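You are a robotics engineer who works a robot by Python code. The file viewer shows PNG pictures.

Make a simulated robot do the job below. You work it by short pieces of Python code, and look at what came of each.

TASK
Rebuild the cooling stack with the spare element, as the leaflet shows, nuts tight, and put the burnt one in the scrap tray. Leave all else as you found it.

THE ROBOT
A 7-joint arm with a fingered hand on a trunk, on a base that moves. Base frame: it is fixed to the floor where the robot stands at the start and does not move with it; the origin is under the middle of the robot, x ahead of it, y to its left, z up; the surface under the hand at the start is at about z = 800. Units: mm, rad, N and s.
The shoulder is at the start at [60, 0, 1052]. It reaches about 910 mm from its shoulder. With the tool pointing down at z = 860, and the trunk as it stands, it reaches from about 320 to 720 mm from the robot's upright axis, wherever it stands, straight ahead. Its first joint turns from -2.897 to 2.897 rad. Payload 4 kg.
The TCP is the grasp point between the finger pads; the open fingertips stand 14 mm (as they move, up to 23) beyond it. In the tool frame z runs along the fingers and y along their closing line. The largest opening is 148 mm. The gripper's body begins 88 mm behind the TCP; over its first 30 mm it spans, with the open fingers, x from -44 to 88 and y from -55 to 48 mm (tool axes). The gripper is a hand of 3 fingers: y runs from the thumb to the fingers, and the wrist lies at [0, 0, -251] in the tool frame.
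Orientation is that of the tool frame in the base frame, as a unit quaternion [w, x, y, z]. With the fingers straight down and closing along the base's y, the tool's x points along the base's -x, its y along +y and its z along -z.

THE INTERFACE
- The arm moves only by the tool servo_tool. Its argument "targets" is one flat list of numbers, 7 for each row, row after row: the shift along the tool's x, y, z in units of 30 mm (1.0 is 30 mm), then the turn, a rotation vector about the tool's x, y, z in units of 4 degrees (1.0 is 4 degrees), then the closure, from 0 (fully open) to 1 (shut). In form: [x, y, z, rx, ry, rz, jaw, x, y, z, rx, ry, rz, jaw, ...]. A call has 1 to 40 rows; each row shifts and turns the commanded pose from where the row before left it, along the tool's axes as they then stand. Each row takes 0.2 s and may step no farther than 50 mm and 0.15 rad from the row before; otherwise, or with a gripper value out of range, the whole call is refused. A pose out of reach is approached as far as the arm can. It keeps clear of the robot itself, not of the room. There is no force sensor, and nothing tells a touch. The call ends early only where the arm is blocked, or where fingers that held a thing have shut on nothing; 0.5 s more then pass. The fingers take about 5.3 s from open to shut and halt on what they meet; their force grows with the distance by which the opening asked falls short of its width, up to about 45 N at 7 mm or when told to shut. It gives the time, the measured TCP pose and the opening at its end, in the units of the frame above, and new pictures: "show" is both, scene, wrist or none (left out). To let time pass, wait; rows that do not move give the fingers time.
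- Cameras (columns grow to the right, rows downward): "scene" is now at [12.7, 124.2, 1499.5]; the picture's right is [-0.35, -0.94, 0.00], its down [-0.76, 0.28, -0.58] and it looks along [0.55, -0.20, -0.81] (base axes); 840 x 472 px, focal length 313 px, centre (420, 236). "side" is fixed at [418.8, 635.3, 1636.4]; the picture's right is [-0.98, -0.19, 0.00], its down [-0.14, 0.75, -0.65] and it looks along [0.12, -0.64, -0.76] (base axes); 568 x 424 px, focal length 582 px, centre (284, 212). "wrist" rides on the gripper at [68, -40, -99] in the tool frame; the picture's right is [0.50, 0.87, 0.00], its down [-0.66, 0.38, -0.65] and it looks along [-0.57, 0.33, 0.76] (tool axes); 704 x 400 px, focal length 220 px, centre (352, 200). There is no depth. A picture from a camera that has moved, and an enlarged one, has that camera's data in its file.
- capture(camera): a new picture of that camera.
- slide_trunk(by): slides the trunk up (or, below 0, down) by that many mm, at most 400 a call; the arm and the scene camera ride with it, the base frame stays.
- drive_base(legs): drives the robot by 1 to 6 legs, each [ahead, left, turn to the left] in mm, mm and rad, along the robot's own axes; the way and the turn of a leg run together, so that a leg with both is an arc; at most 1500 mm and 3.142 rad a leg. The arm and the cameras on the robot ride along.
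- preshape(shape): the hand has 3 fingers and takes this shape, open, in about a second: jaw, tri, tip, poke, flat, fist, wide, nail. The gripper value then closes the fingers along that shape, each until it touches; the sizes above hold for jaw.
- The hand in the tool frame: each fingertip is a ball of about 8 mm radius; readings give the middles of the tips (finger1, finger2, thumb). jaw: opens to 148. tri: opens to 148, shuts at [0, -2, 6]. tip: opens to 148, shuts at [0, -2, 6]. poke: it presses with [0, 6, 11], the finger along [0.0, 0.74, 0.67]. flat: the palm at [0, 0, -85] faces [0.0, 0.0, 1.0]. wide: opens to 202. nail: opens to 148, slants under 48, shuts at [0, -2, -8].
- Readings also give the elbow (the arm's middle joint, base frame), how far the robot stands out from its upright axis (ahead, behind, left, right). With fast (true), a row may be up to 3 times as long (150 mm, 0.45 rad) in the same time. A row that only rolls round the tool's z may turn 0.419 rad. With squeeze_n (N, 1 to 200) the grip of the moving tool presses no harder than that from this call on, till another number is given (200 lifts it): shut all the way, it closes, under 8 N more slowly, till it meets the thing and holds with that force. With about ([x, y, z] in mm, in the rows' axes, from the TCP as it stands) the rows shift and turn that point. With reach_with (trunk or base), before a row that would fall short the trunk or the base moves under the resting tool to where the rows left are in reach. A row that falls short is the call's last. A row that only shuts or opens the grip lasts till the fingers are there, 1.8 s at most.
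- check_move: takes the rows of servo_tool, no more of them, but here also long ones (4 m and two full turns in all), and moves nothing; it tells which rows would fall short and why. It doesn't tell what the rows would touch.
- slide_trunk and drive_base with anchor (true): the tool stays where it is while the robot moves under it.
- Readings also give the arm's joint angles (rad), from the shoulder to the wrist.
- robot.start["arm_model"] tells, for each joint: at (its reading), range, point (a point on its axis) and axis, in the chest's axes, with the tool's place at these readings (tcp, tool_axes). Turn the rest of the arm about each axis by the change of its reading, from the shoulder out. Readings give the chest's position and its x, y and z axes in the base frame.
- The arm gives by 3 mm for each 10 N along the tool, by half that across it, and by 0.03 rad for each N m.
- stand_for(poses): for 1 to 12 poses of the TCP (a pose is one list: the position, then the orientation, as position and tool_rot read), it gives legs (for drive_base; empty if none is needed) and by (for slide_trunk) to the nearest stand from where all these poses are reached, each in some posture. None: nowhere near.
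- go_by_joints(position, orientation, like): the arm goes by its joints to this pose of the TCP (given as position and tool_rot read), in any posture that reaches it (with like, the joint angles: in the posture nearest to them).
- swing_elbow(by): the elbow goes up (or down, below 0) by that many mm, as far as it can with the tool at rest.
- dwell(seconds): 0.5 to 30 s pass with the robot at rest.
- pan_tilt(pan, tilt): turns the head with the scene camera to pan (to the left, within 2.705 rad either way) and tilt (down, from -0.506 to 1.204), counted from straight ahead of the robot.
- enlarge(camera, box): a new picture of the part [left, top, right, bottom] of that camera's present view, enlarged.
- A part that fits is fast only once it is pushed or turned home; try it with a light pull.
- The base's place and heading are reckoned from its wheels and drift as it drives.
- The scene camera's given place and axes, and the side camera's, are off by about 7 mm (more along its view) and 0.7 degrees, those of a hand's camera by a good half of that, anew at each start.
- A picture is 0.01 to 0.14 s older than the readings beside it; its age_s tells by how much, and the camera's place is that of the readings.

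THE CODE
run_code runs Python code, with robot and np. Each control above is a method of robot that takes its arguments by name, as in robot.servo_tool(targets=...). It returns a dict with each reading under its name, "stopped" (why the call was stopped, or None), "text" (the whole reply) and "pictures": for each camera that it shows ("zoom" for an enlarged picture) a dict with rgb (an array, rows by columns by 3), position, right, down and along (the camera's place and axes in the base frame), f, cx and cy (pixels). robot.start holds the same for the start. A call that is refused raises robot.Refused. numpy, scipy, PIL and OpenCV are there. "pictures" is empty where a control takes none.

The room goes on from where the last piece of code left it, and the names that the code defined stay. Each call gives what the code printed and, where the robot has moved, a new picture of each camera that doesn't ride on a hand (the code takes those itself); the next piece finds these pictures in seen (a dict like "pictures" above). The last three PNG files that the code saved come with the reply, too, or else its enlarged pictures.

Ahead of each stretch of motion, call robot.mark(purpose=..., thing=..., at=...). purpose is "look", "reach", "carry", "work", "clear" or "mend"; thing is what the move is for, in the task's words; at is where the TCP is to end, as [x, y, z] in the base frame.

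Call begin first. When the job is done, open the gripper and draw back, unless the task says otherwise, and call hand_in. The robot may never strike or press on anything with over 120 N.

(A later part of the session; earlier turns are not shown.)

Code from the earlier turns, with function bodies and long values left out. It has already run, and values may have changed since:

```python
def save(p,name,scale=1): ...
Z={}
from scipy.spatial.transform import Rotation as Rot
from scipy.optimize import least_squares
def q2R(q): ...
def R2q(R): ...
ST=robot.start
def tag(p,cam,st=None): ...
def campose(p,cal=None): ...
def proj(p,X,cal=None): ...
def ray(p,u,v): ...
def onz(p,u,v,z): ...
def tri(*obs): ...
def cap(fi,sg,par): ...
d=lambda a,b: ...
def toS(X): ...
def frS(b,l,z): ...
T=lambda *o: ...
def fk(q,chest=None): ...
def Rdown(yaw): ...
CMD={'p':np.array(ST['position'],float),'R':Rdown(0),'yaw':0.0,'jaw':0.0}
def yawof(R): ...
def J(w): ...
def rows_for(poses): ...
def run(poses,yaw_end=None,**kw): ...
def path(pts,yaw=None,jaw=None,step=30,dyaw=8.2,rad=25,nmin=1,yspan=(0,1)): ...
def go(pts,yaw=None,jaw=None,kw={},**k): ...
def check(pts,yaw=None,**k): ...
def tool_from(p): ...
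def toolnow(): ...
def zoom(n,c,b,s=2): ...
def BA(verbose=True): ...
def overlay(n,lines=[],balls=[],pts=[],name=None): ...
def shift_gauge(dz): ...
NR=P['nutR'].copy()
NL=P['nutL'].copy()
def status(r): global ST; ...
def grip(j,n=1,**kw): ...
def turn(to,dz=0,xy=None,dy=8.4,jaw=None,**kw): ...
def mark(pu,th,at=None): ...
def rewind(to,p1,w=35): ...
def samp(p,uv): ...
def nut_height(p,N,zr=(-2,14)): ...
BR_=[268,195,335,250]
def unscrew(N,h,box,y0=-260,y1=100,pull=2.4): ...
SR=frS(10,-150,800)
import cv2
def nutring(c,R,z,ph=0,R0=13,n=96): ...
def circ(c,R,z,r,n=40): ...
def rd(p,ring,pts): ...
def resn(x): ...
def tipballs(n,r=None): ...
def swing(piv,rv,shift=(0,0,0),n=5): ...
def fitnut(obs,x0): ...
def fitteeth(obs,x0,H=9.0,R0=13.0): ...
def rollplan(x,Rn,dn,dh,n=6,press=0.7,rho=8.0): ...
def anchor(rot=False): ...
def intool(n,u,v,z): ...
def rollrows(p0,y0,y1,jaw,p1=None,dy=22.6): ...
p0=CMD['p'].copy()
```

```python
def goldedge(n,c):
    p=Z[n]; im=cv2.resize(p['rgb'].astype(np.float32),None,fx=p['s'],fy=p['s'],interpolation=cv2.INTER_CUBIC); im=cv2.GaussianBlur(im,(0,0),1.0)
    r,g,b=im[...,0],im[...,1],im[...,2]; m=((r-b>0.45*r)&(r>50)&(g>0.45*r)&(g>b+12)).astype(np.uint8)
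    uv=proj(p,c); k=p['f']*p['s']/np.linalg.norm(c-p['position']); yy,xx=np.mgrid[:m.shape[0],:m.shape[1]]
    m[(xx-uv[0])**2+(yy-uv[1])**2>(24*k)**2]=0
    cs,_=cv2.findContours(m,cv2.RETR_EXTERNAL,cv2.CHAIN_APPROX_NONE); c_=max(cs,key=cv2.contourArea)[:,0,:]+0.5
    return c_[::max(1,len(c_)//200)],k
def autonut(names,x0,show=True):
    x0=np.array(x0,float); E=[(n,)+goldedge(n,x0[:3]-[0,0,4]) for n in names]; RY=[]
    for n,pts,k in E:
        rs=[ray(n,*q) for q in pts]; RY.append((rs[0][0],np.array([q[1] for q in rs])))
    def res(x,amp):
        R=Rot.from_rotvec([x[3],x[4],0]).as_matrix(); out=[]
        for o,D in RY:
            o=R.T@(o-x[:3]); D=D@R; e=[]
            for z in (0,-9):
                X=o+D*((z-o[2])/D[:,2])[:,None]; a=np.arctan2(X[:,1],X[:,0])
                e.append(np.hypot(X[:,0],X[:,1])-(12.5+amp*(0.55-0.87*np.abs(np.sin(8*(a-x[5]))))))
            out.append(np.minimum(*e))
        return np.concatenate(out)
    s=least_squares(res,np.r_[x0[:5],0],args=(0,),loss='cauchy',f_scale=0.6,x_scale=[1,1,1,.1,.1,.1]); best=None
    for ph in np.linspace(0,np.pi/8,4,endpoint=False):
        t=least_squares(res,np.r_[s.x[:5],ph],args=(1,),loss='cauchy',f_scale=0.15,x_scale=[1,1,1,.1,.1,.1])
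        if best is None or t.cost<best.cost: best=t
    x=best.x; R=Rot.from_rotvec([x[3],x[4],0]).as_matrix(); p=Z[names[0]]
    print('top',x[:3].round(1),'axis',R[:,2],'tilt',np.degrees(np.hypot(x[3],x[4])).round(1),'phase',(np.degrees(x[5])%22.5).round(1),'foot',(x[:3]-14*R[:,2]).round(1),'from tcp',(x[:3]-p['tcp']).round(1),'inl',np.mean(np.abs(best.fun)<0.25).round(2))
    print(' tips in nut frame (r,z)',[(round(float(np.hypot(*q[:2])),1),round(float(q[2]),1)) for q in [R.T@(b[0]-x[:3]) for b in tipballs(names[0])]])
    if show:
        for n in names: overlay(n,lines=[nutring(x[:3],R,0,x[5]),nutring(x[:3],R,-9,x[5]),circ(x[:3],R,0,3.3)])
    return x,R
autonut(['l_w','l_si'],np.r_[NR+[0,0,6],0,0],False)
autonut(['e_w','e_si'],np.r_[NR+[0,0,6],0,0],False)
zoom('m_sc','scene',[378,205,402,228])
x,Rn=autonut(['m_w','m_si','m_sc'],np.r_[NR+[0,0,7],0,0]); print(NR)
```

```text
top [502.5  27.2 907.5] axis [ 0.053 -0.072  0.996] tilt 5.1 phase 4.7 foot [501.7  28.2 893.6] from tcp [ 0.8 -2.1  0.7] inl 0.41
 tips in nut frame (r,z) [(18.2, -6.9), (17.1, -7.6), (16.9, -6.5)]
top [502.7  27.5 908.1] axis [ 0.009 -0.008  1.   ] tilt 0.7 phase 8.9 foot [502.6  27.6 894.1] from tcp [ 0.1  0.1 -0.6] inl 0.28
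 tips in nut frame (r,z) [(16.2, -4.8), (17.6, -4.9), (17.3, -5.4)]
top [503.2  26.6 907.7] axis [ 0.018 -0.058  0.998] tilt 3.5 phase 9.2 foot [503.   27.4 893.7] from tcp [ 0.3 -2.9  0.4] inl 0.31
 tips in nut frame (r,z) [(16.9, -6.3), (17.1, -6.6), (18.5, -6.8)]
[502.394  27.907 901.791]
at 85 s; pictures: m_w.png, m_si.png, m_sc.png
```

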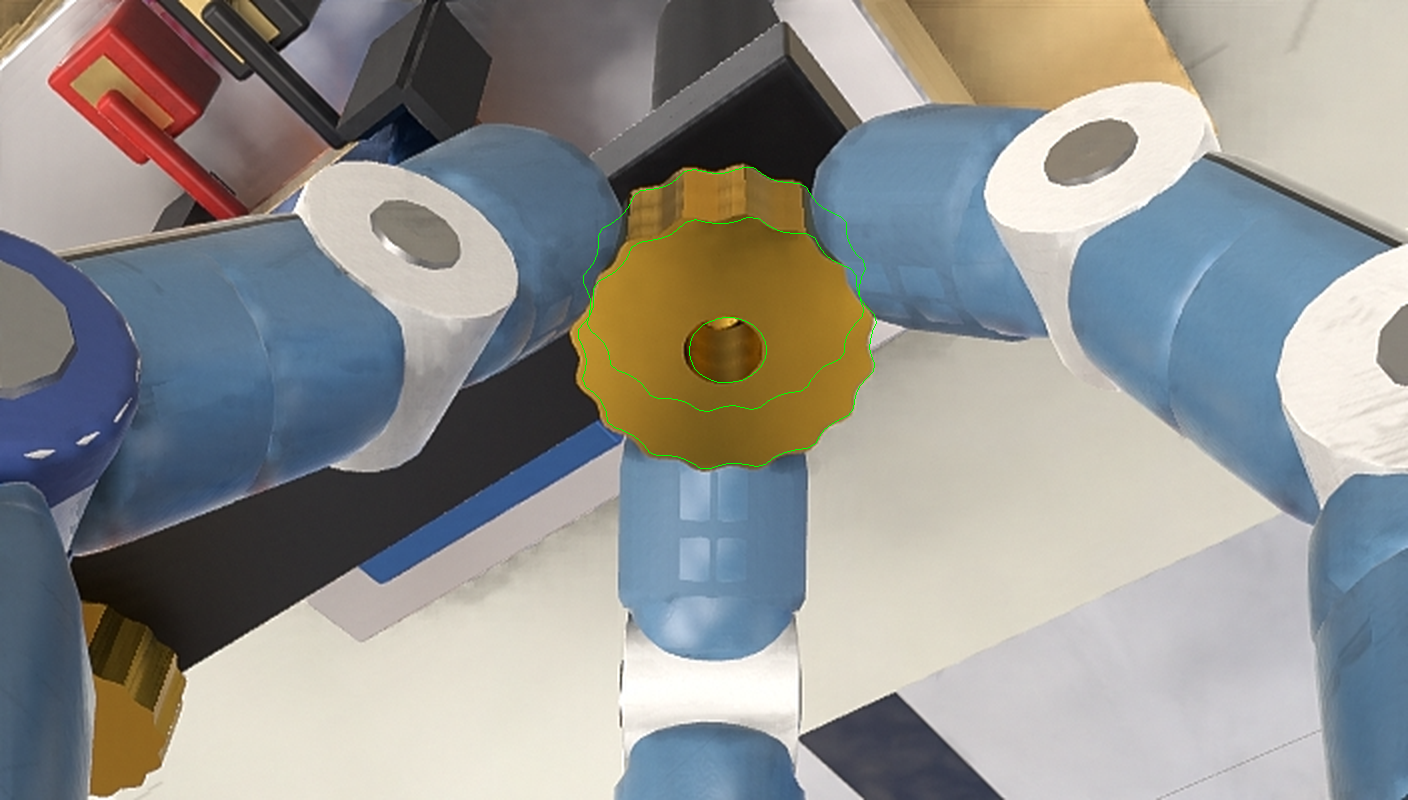

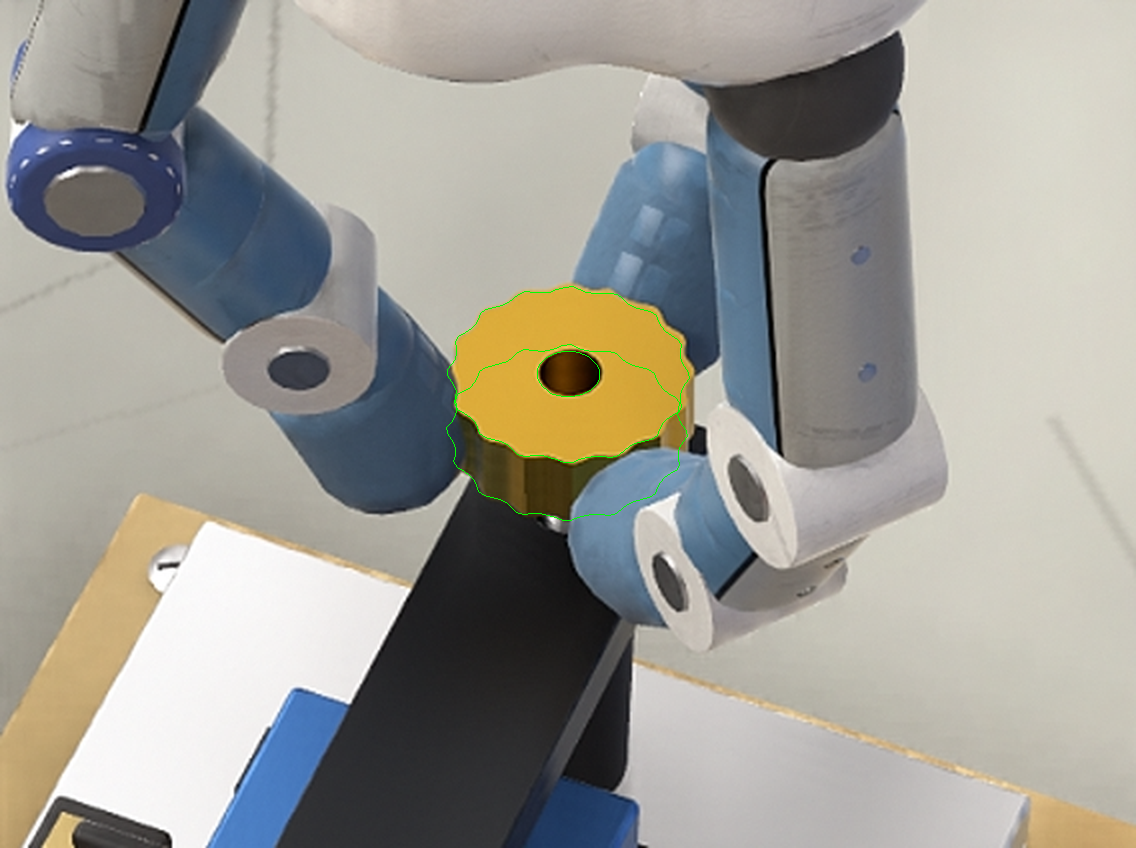

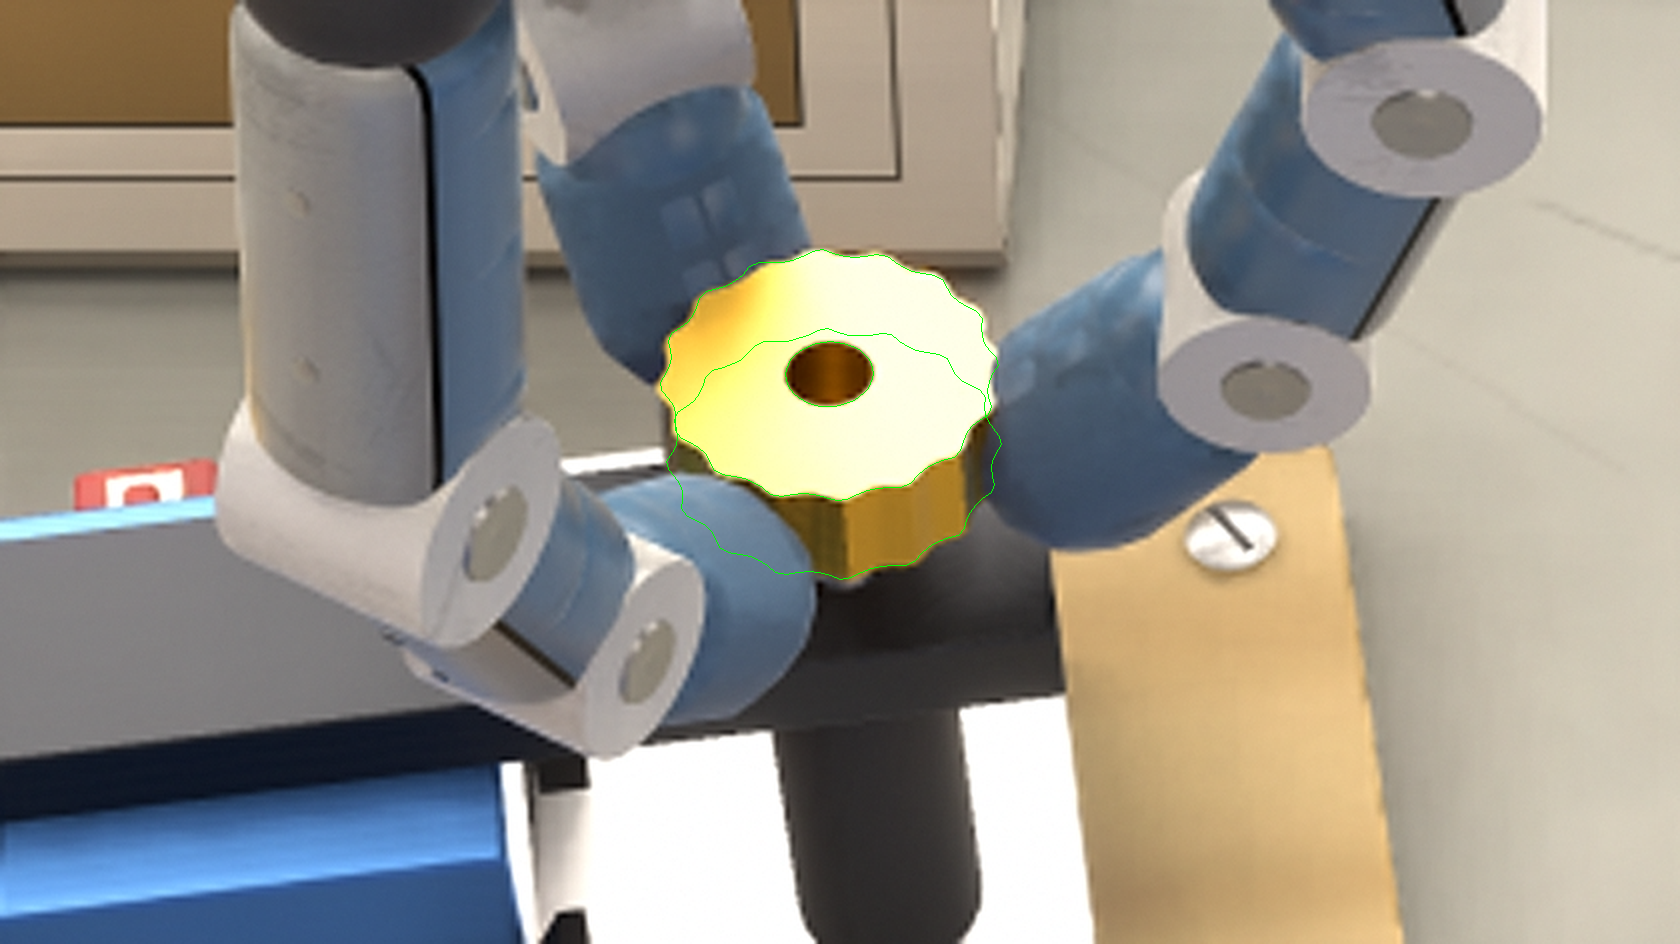

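```python
def lift(d,n=None,**kw):
    d=np.array([0,0,d]) if np.isscalar(d) else np.array(d,float); n=n or max(2,int(np.ceil(np.linalg.norm(d)/1.5))); p0=CMD['p'].copy()
    return run([(p0+d*k/n,CMD['R'],CMD['jaw']) for k in range(1,n+1)],**kw)
def boxat(cam,X,mm):
    p=robot.capture(camera=cam)['pictures'][cam]; p['cam']=cam; p['s']=1; u,v=proj(p,X); k=p['f']/((np.array(X)-p['position'])@p['along'])*mm
    H,W=p['rgb'].shape[:2]
    return [max(0,u-k*1.3),max(0,v-k),min(W,u+k*1.3),min(H,v+k)]
def look(tagn,X,mm=40,cams=('wrist','side','scene')):
    for c in cams: zoom(tagn+{'wrist':'_w','side':'_si','scene':'_sc'}[c],c,boxat(c,X,mm))
WB=[270,130,435,250]
lift(3.5); print(ST['fingertips'])
zoom('m_w','wrist',WB); look('m',CMD['p'],cams=('side','scene'))
x,Rn=autonut(['m_w','m_si'],np.r_[x[:3]+[0,0,3.5],x[3:5]])
```

```text
t 86.0 pos [503.7  29.  911.7] err [ 1.   2.3 -0.7] roterr [ 0.27 -0.31  0.07] w 20.7 tip r [19.3 16.9 18. ] z [6.6 5.  6.6] q7 -2.693 stop None
[[16.7, 9.6, 6.6], [-14.8, 8.2, 5.0], [0.3, -18.0, 6.6]]
top [503.8  26.5 911.3] axis [ 0.073 -0.088  0.993] tilt 6.6 phase 8.9 foot [502.8  27.7 897.4] from tcp [ 0.2 -2.5 -0.4] inl 0.4
 tips in nut frame (r,z) [(17.3, -5.4), (18.4, -6.7), (18.7, -5.2)]
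at 86 s; pictures: scene, side, m_sc.png, m_w.png, m_si.png
```

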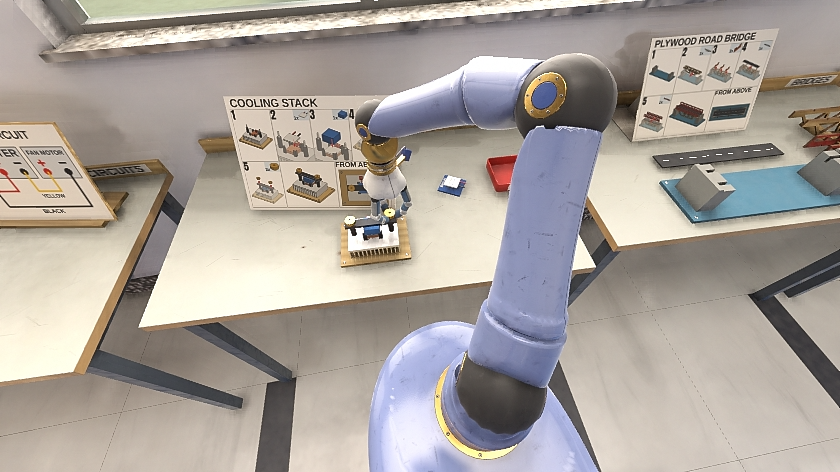

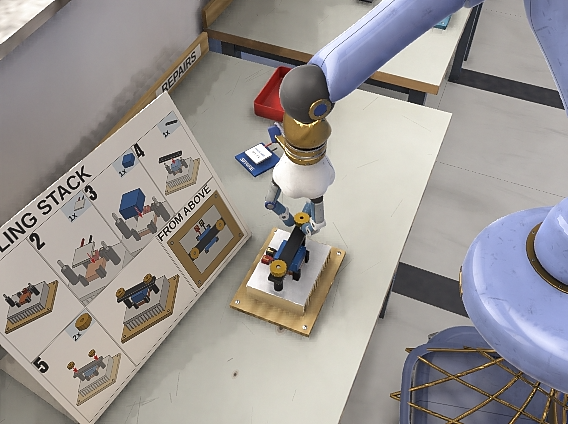

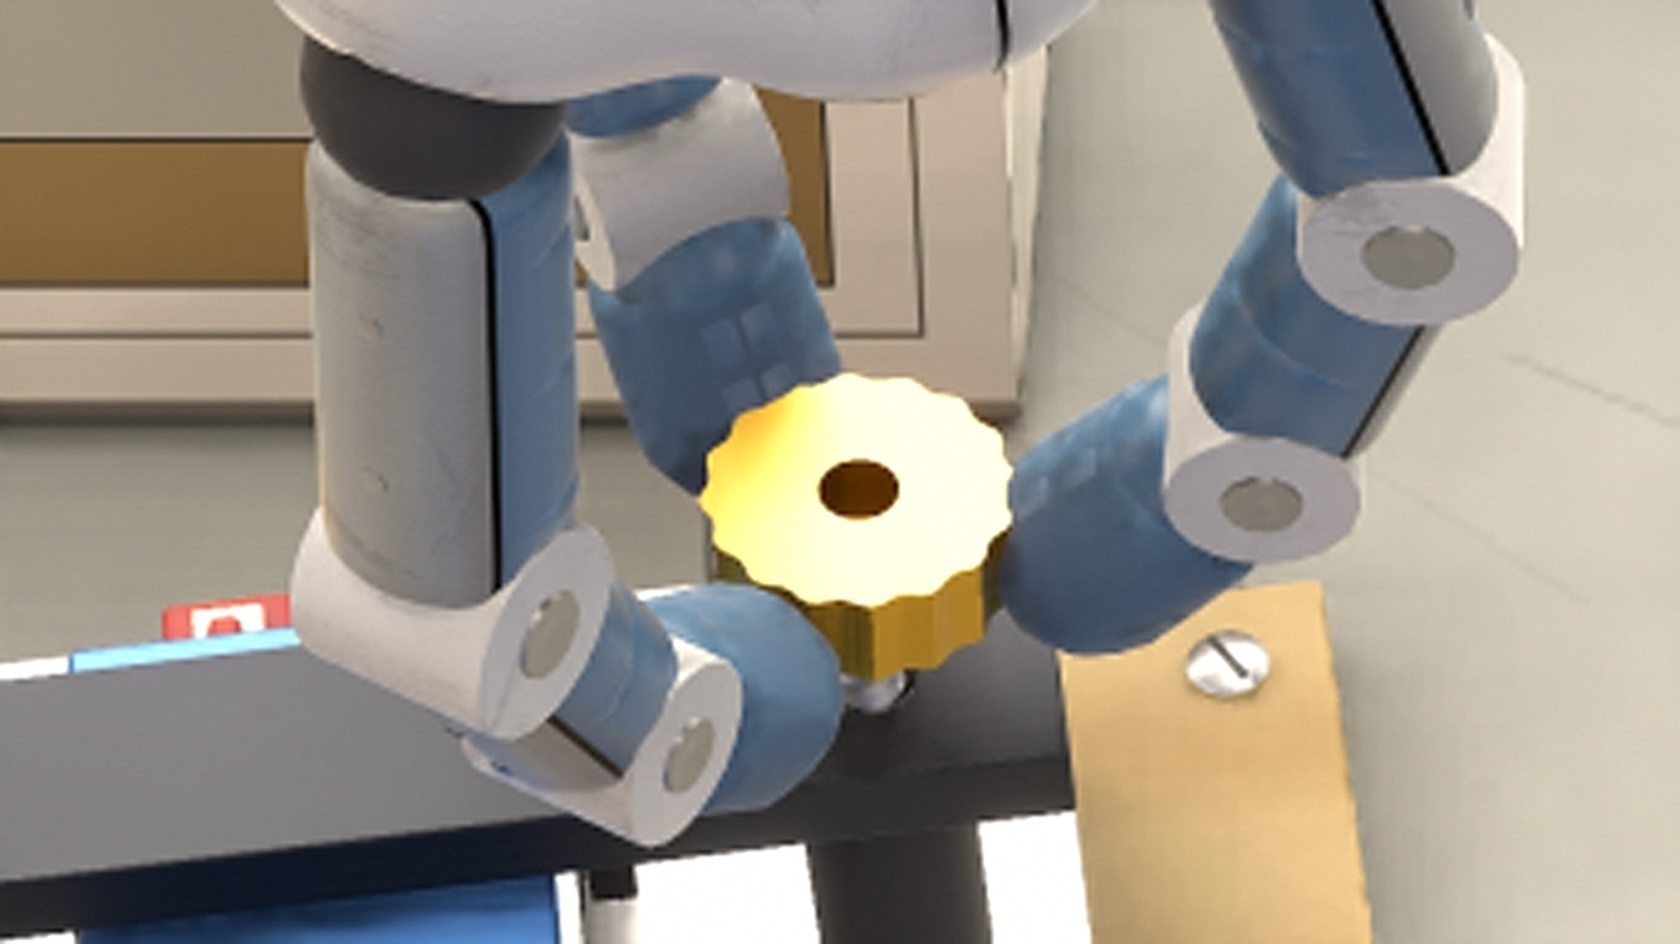

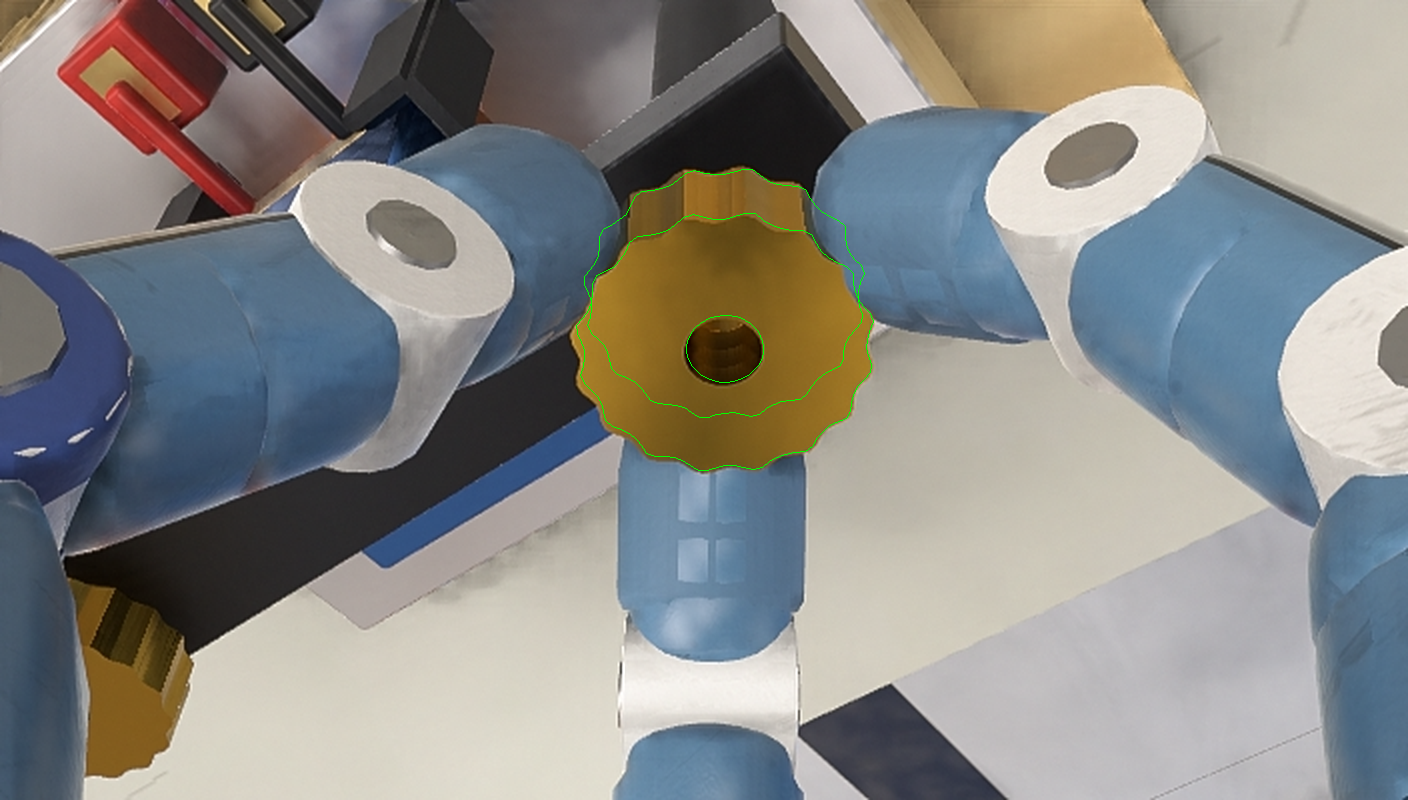

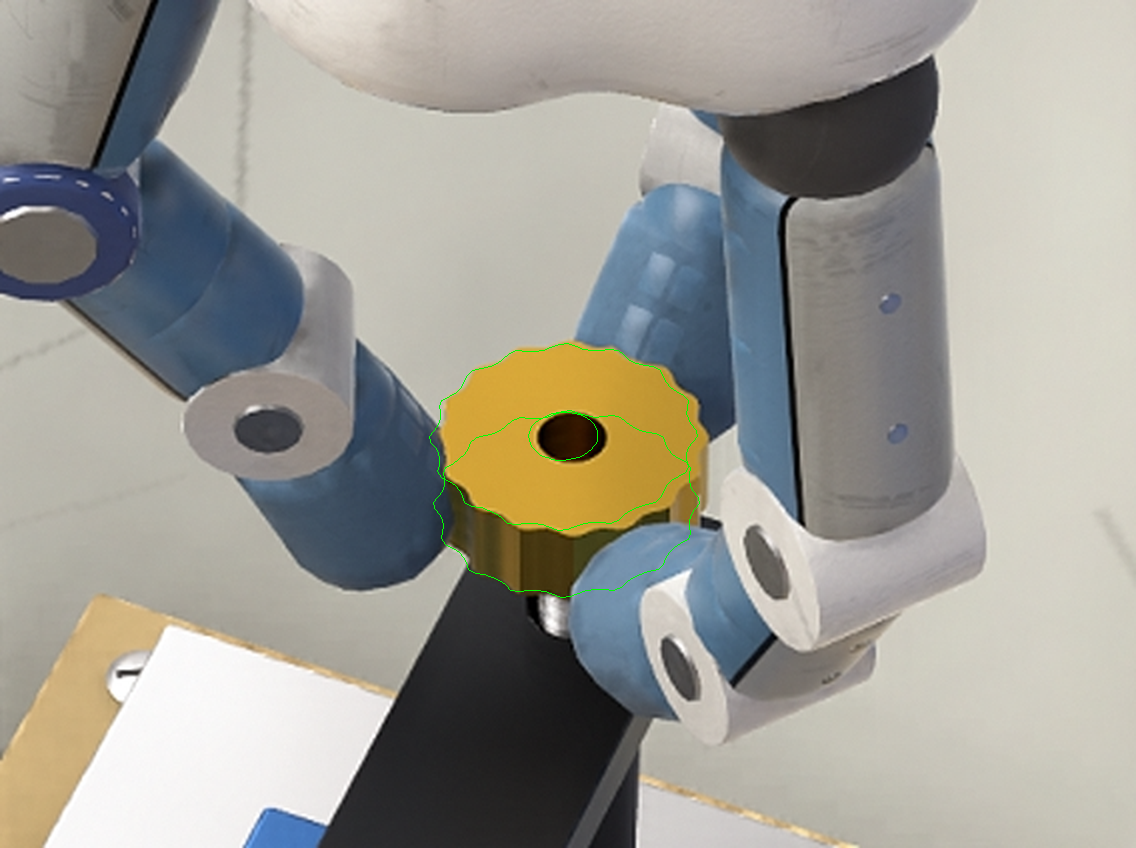

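```python
def nutpix(n='m_w'):
    c,k=goldedge(n,Z[n]['tcp']); M=cv2.moments(c.astype(np.float32)); return np.array([M['m10']/M['m00'],M['m01']/M['m00'],np.sqrt(M['m00'])]).round(1)
ref=nutpix(); lift(6,3); zoom('m_w','wrist',WB); now=nutpix(); print(ref,now)
if np.abs(ref-now).max()<12:
    p0=CMD['p'].copy()
    go([p0+[0,0,14],np.r_[SR[:2],p0[2]+10],SR+[0,0,24]],-20,step=22,rad=30)
    zoom('m_w','wrist',WB); print(nutpix()); look('m',CMD['p'],cams=('side','scene'))
    x,Rn=autonut(['m_w','m_si'],np.r_[CMD['p'],0,0])
```

```text
t 86.9 pos [503.1  25.8 919.1] err [ 0.4 -0.9  0.7] roterr [ 0.07 -0.24 -0.  ] w 21.5 tip r [19.5 16.3 18. ] z [5.3 4.7 6.6] q7 -2.704 stop None
[721.3 325.7 258.4] [729.1 320.7 260.1]
t 90.3 pos [490.  -72.7 822.5] err [ 0.2  1.1 -1.5] roterr [ 0.03 -0.03 -0.15] w 20.3 tip r [19.6 16.3 16.6] z [6.  5.7 6.3] q7 -1.045 stop None
[726.3 326.5 253.7]
top [486.8 -71.2 824.5] axis [-0.028 -0.009  1.   ] tilt 1.7 phase 1.2 foot [487.2 -71.  810.5] from tcp [-3.2  1.6  2. ] inl 0.54
 tips in nut frame (r,z) [(16.6, -7.8), (18.9, -8.2), (17.4, -8.0)]
at 90 s; pictures: scene, side, m_sc.png, m_w.png, m_si.png
```

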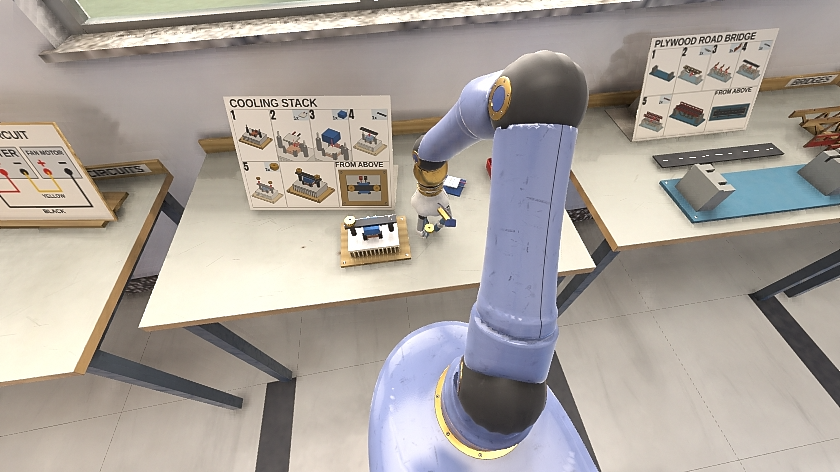

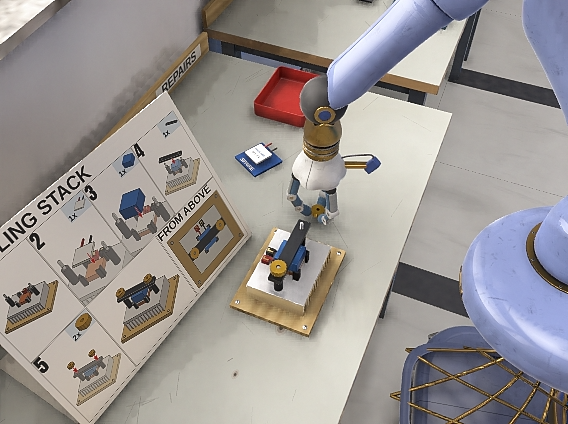

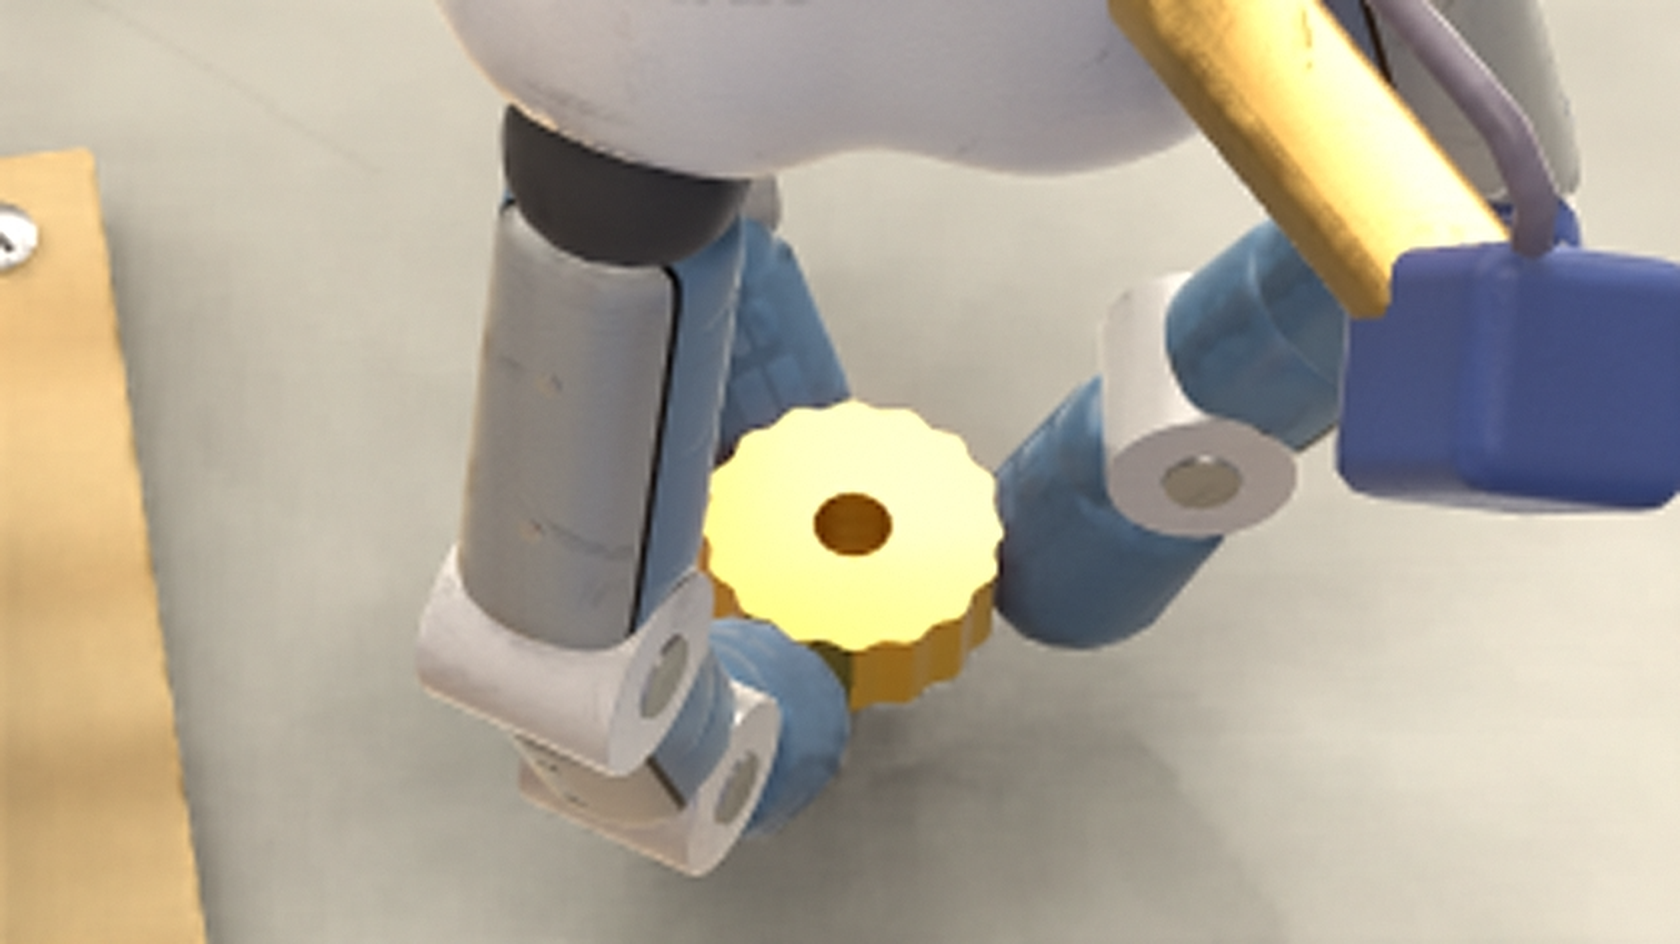

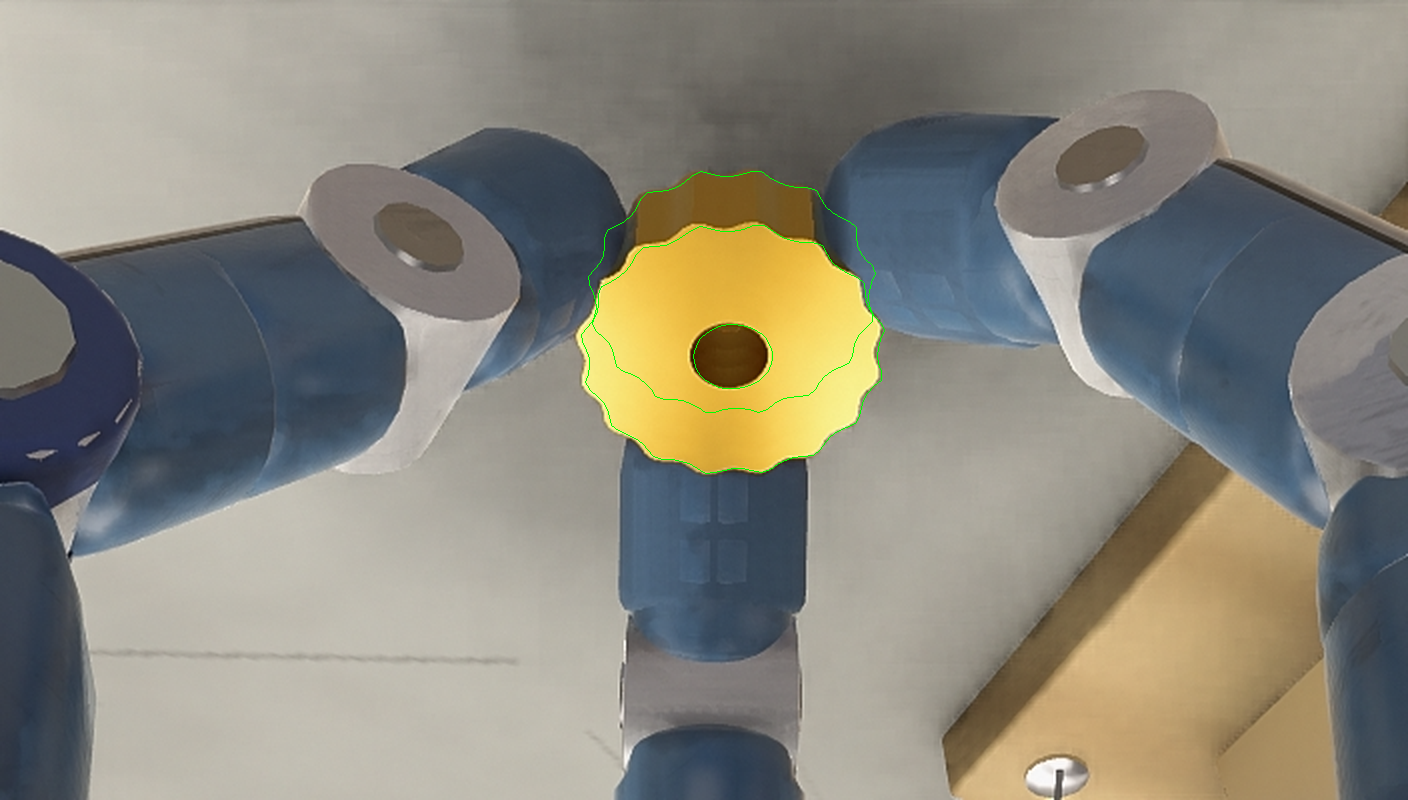

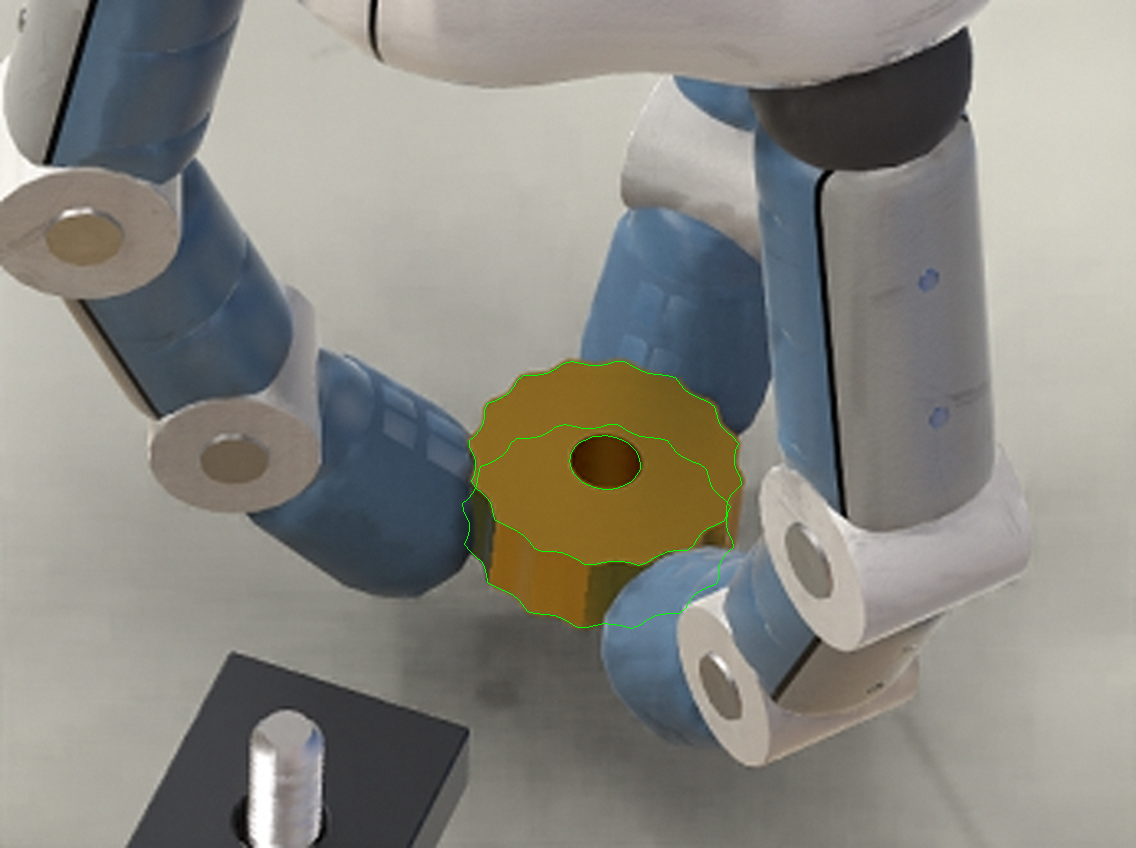

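```python
print(tri(('m_si',605,461),('m_sc',853,524)))
lift(-10,5); print(ST['fingertips'])
look('n',CMD['p'],cams=('side','scene')); zoom('n_w','wrist',WB); print(nutpix('n_w'))
mark('clear','right nut',CMD['p']+[0,0,40])
grip(J(36)); print(ST['fingertips'])
look('o',CMD['p'],cams=('side','scene')); zoom('o_w','wrist',WB)
autonut(['n_w','n_si'],np.r_[CMD['p'],0,0],False)
x,Rn=autonut(['o_w','o_si'],np.r_[CMD['p'],0,0])
```

```text
(array([486.931, -72.172, 823.499]), [0.03, 0.03])
t 91.6 pos [489.7 -72.8 815.1] err [-0.1  1.   1.1] roterr [-0.05  0.01  0.06] w 20.4 tip r [19.6 16.3 16.6] z [6.  5.7 6.3] q7 -1.037 stop None
[[16.6, 10.5, 6.0], [-13.6, 8.9, 5.7], [0.3, -16.6, 6.3]]
[727.5 324.5 247.4]
t 93.1 pos [490.3 -71.6 813.4] err [ 0.5  2.2 -0.6] roterr [-0.05 -0.01  0.12] w 41.2 tip r [26.1 24.9 26.7] z [4.1 4.6 4.5] q7 -1.037 stop None
[[22.3, 13.6, 4.1], [-21.8, 12.1, 4.6], [-0.3, -26.7, 4.5]]
top [487.  -70.6 815.5] axis [-0.066  0.008  0.998] tilt 3.8 phase 3.1 foot [487.9 -70.7 801.5] from tcp [-2.7  2.2  0.4] inl 0.35
 tips in nut frame (r,z) [(16.5, -5.7), (18.1, -7.3), (18.1, -6.6)]
top [487.2 -70.3 814.8] axis [-0.008  0.041  0.999] tilt 2.4 phase 20.1 foot [487.3 -70.9 800.8] from tcp [-3.2  1.3  1.4] inl 0.53
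 tips in nut frame (r,z) [(23.4, -4.6), (27.9, -6.1), (26.9, -6.9)]
at 93 s; pictures: scene, side, o_sc.png, o_w.png, o_si.png
```

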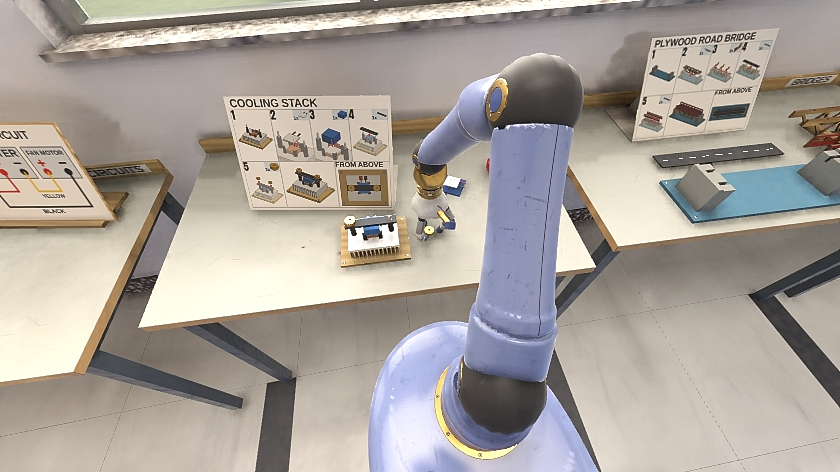

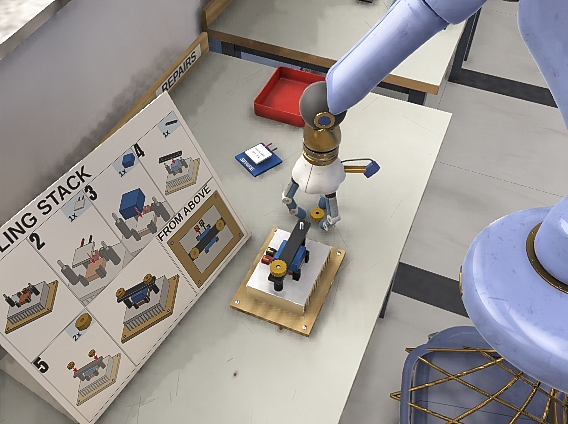

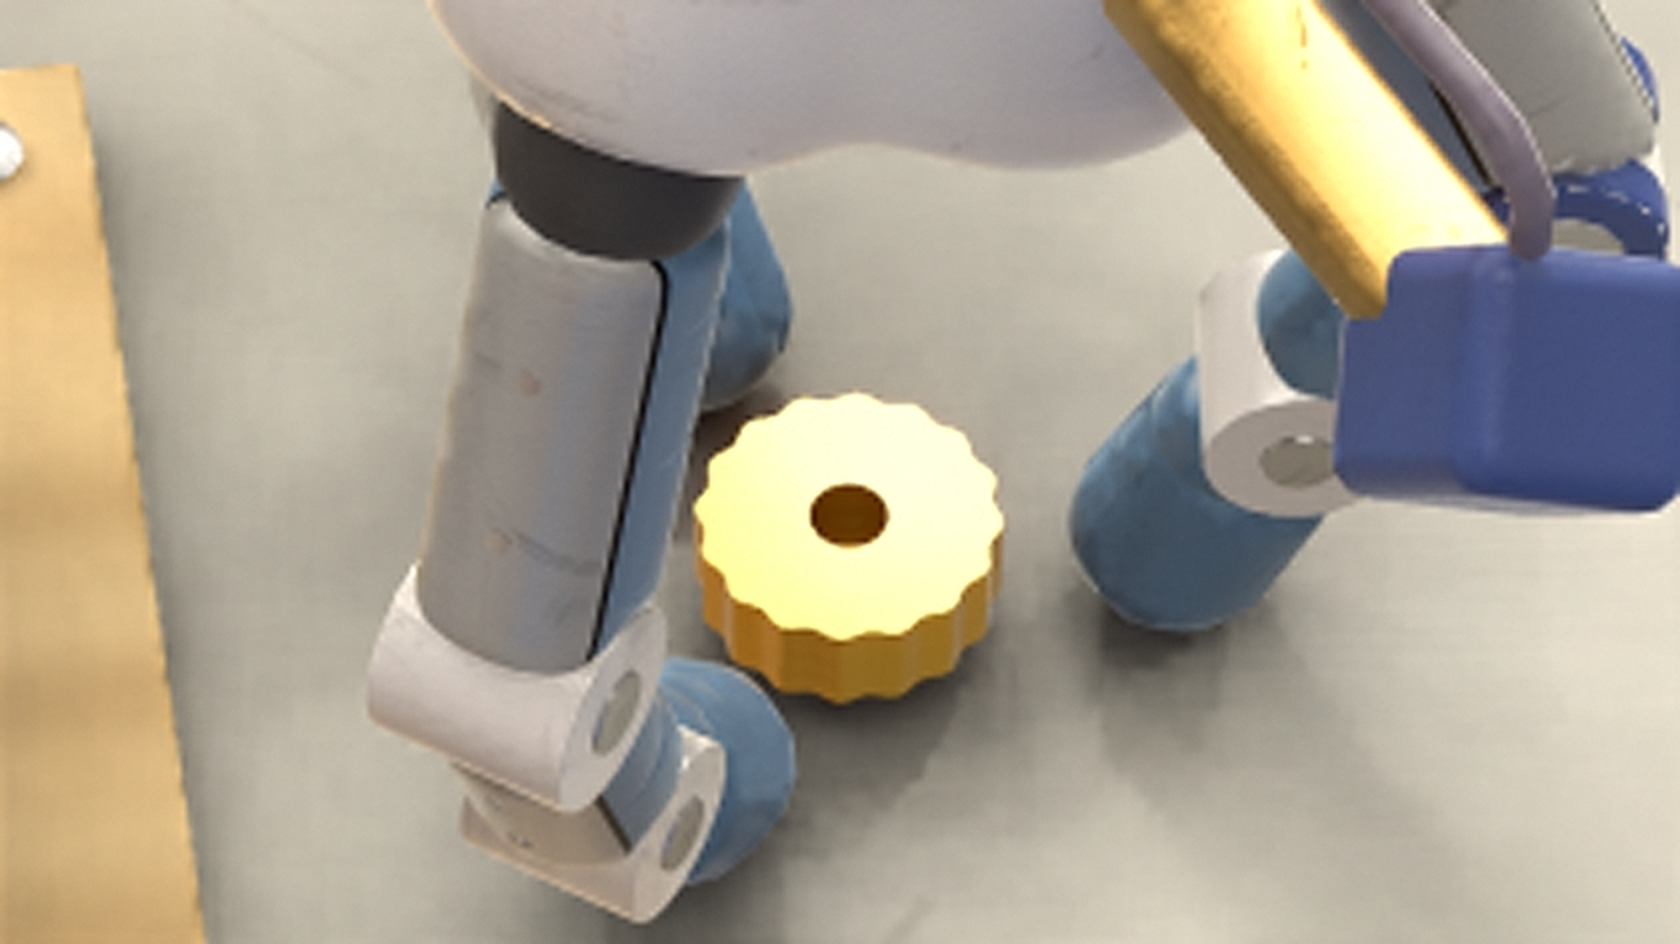

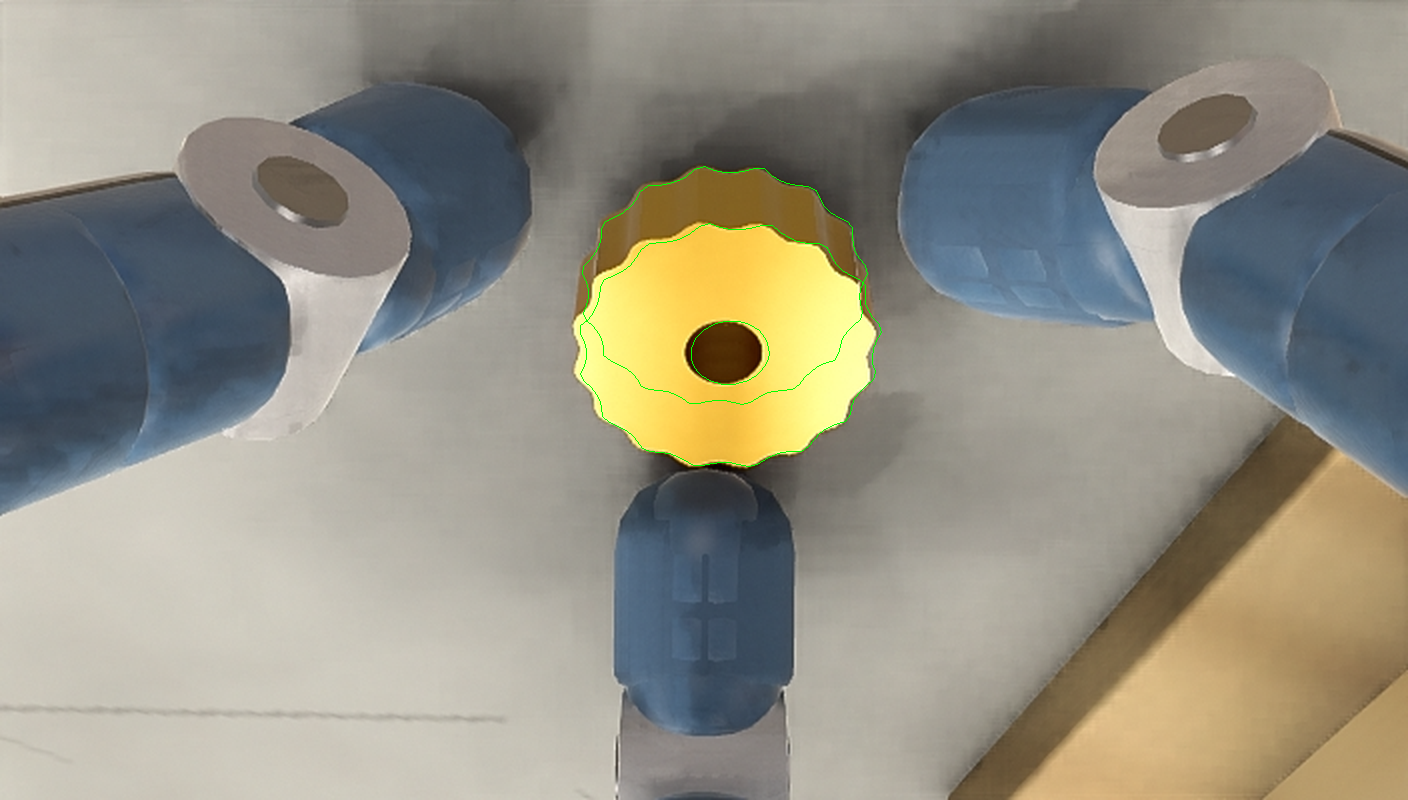

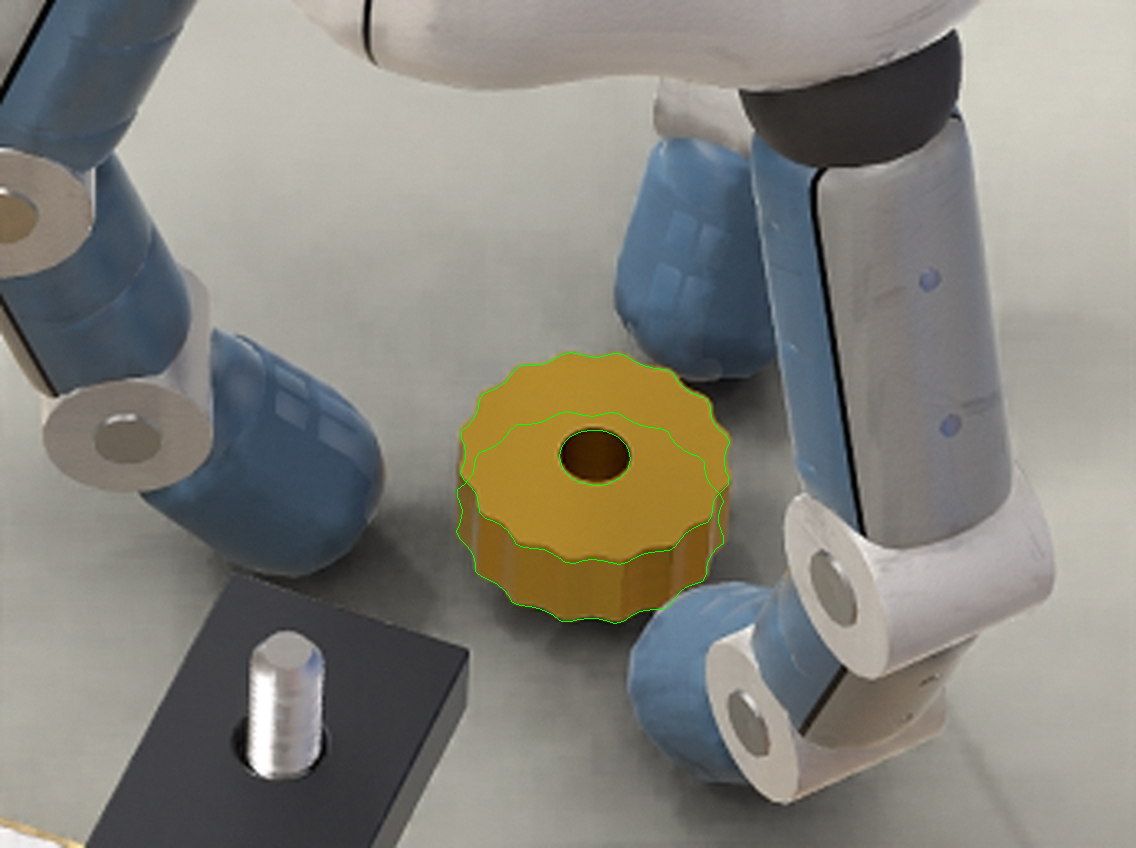

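```python
TR,_=tri(('o_si',595,455),('o_sc',849,515)); print(TR,_)
def findbore(n,N,rng=4):
    """offset (across the view) that puts the bore's rim where it is seen"""
    p=Z[n]; o,R=campose(p); a=(N-o)/np.linalg.norm(N-o); e1=np.cross(a,[0,0,1]); e1/=np.linalg.norm(e1); e2=np.cross(a,e1)
    t=np.linspace(0,2*np.pi,40,endpoint=False); ring=np.stack([np.cos(t),np.sin(t),0*t],1); c0=np.zeros(2)
    for r_,st in ((rng,0.25),(0.3,0.05)):
        g=np.arange(-r_,r_+1e-6,st); G=np.stack(np.meshgrid(g,g),-1).reshape(-1,2)+c0; c=N+G[:,:1]*e1+G[:,1:]*e2
        O=samp(p,proj(p,c[:,None]+3.6*ring)); I=samp(p,proj(p,c[:,None]+3.05*ring))
        sc=np.minimum(np.abs(O-I).sum(2),150).mean(1)-O.std(1).sum(1); c0=G[np.argmax(sc)]
    return c0[0]*e1+c0[1]*e2,a,sc.max()
def locate(N,n='v_w'):
    """correct the tracked pose by the nut seen in the wrist camera"""
    zoom(n,'wrist',WB); off,a,sc=findbore(n,N); m=Z[n]['tcp']-off; e=m-CMD['p']; e=e-0.5*a*(a@e)
    print('  seen: score',round(sc),'hand',(CMD['p']+e).round(1),'corr',e.round(1))
    if sc>60: CMD['p']=CMD['p']+e
    return e
CMD['p']=CMD['p']+[0.2,1.3,0]
mark('reach','left nut',NL+[0,0,3])
go([np.r_[CMD['p'][:2],935],np.r_[NL[:2],940],NL+[0,0,16]],-260,J(37),rad=30,yspan=(0.12,1))
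BL_=[246,240,313,295]
print(nut_height(zoom('v_si','side',BL_),NL)); locate(NL)
```

```text
[487.391 -72.039 813.107] [0.07, 0.07]
t 100.4 pos [522.4 120.9 919.2] err [-1.1 -0.7  1.3] roterr [0.15 0.06 0.31] w 36.5 tip r [26.5 25.8 27.1] z [6.  5.7 6.5] q7 3.005 stop None
[127.33  -0.5    0.  ]
  seen: score 110 hand [523.9 120.9 918. ] corr [ 0.4 -0.6  0.1]
at 100 s; pictures: scene, side, v_si.png, v_w.png
```

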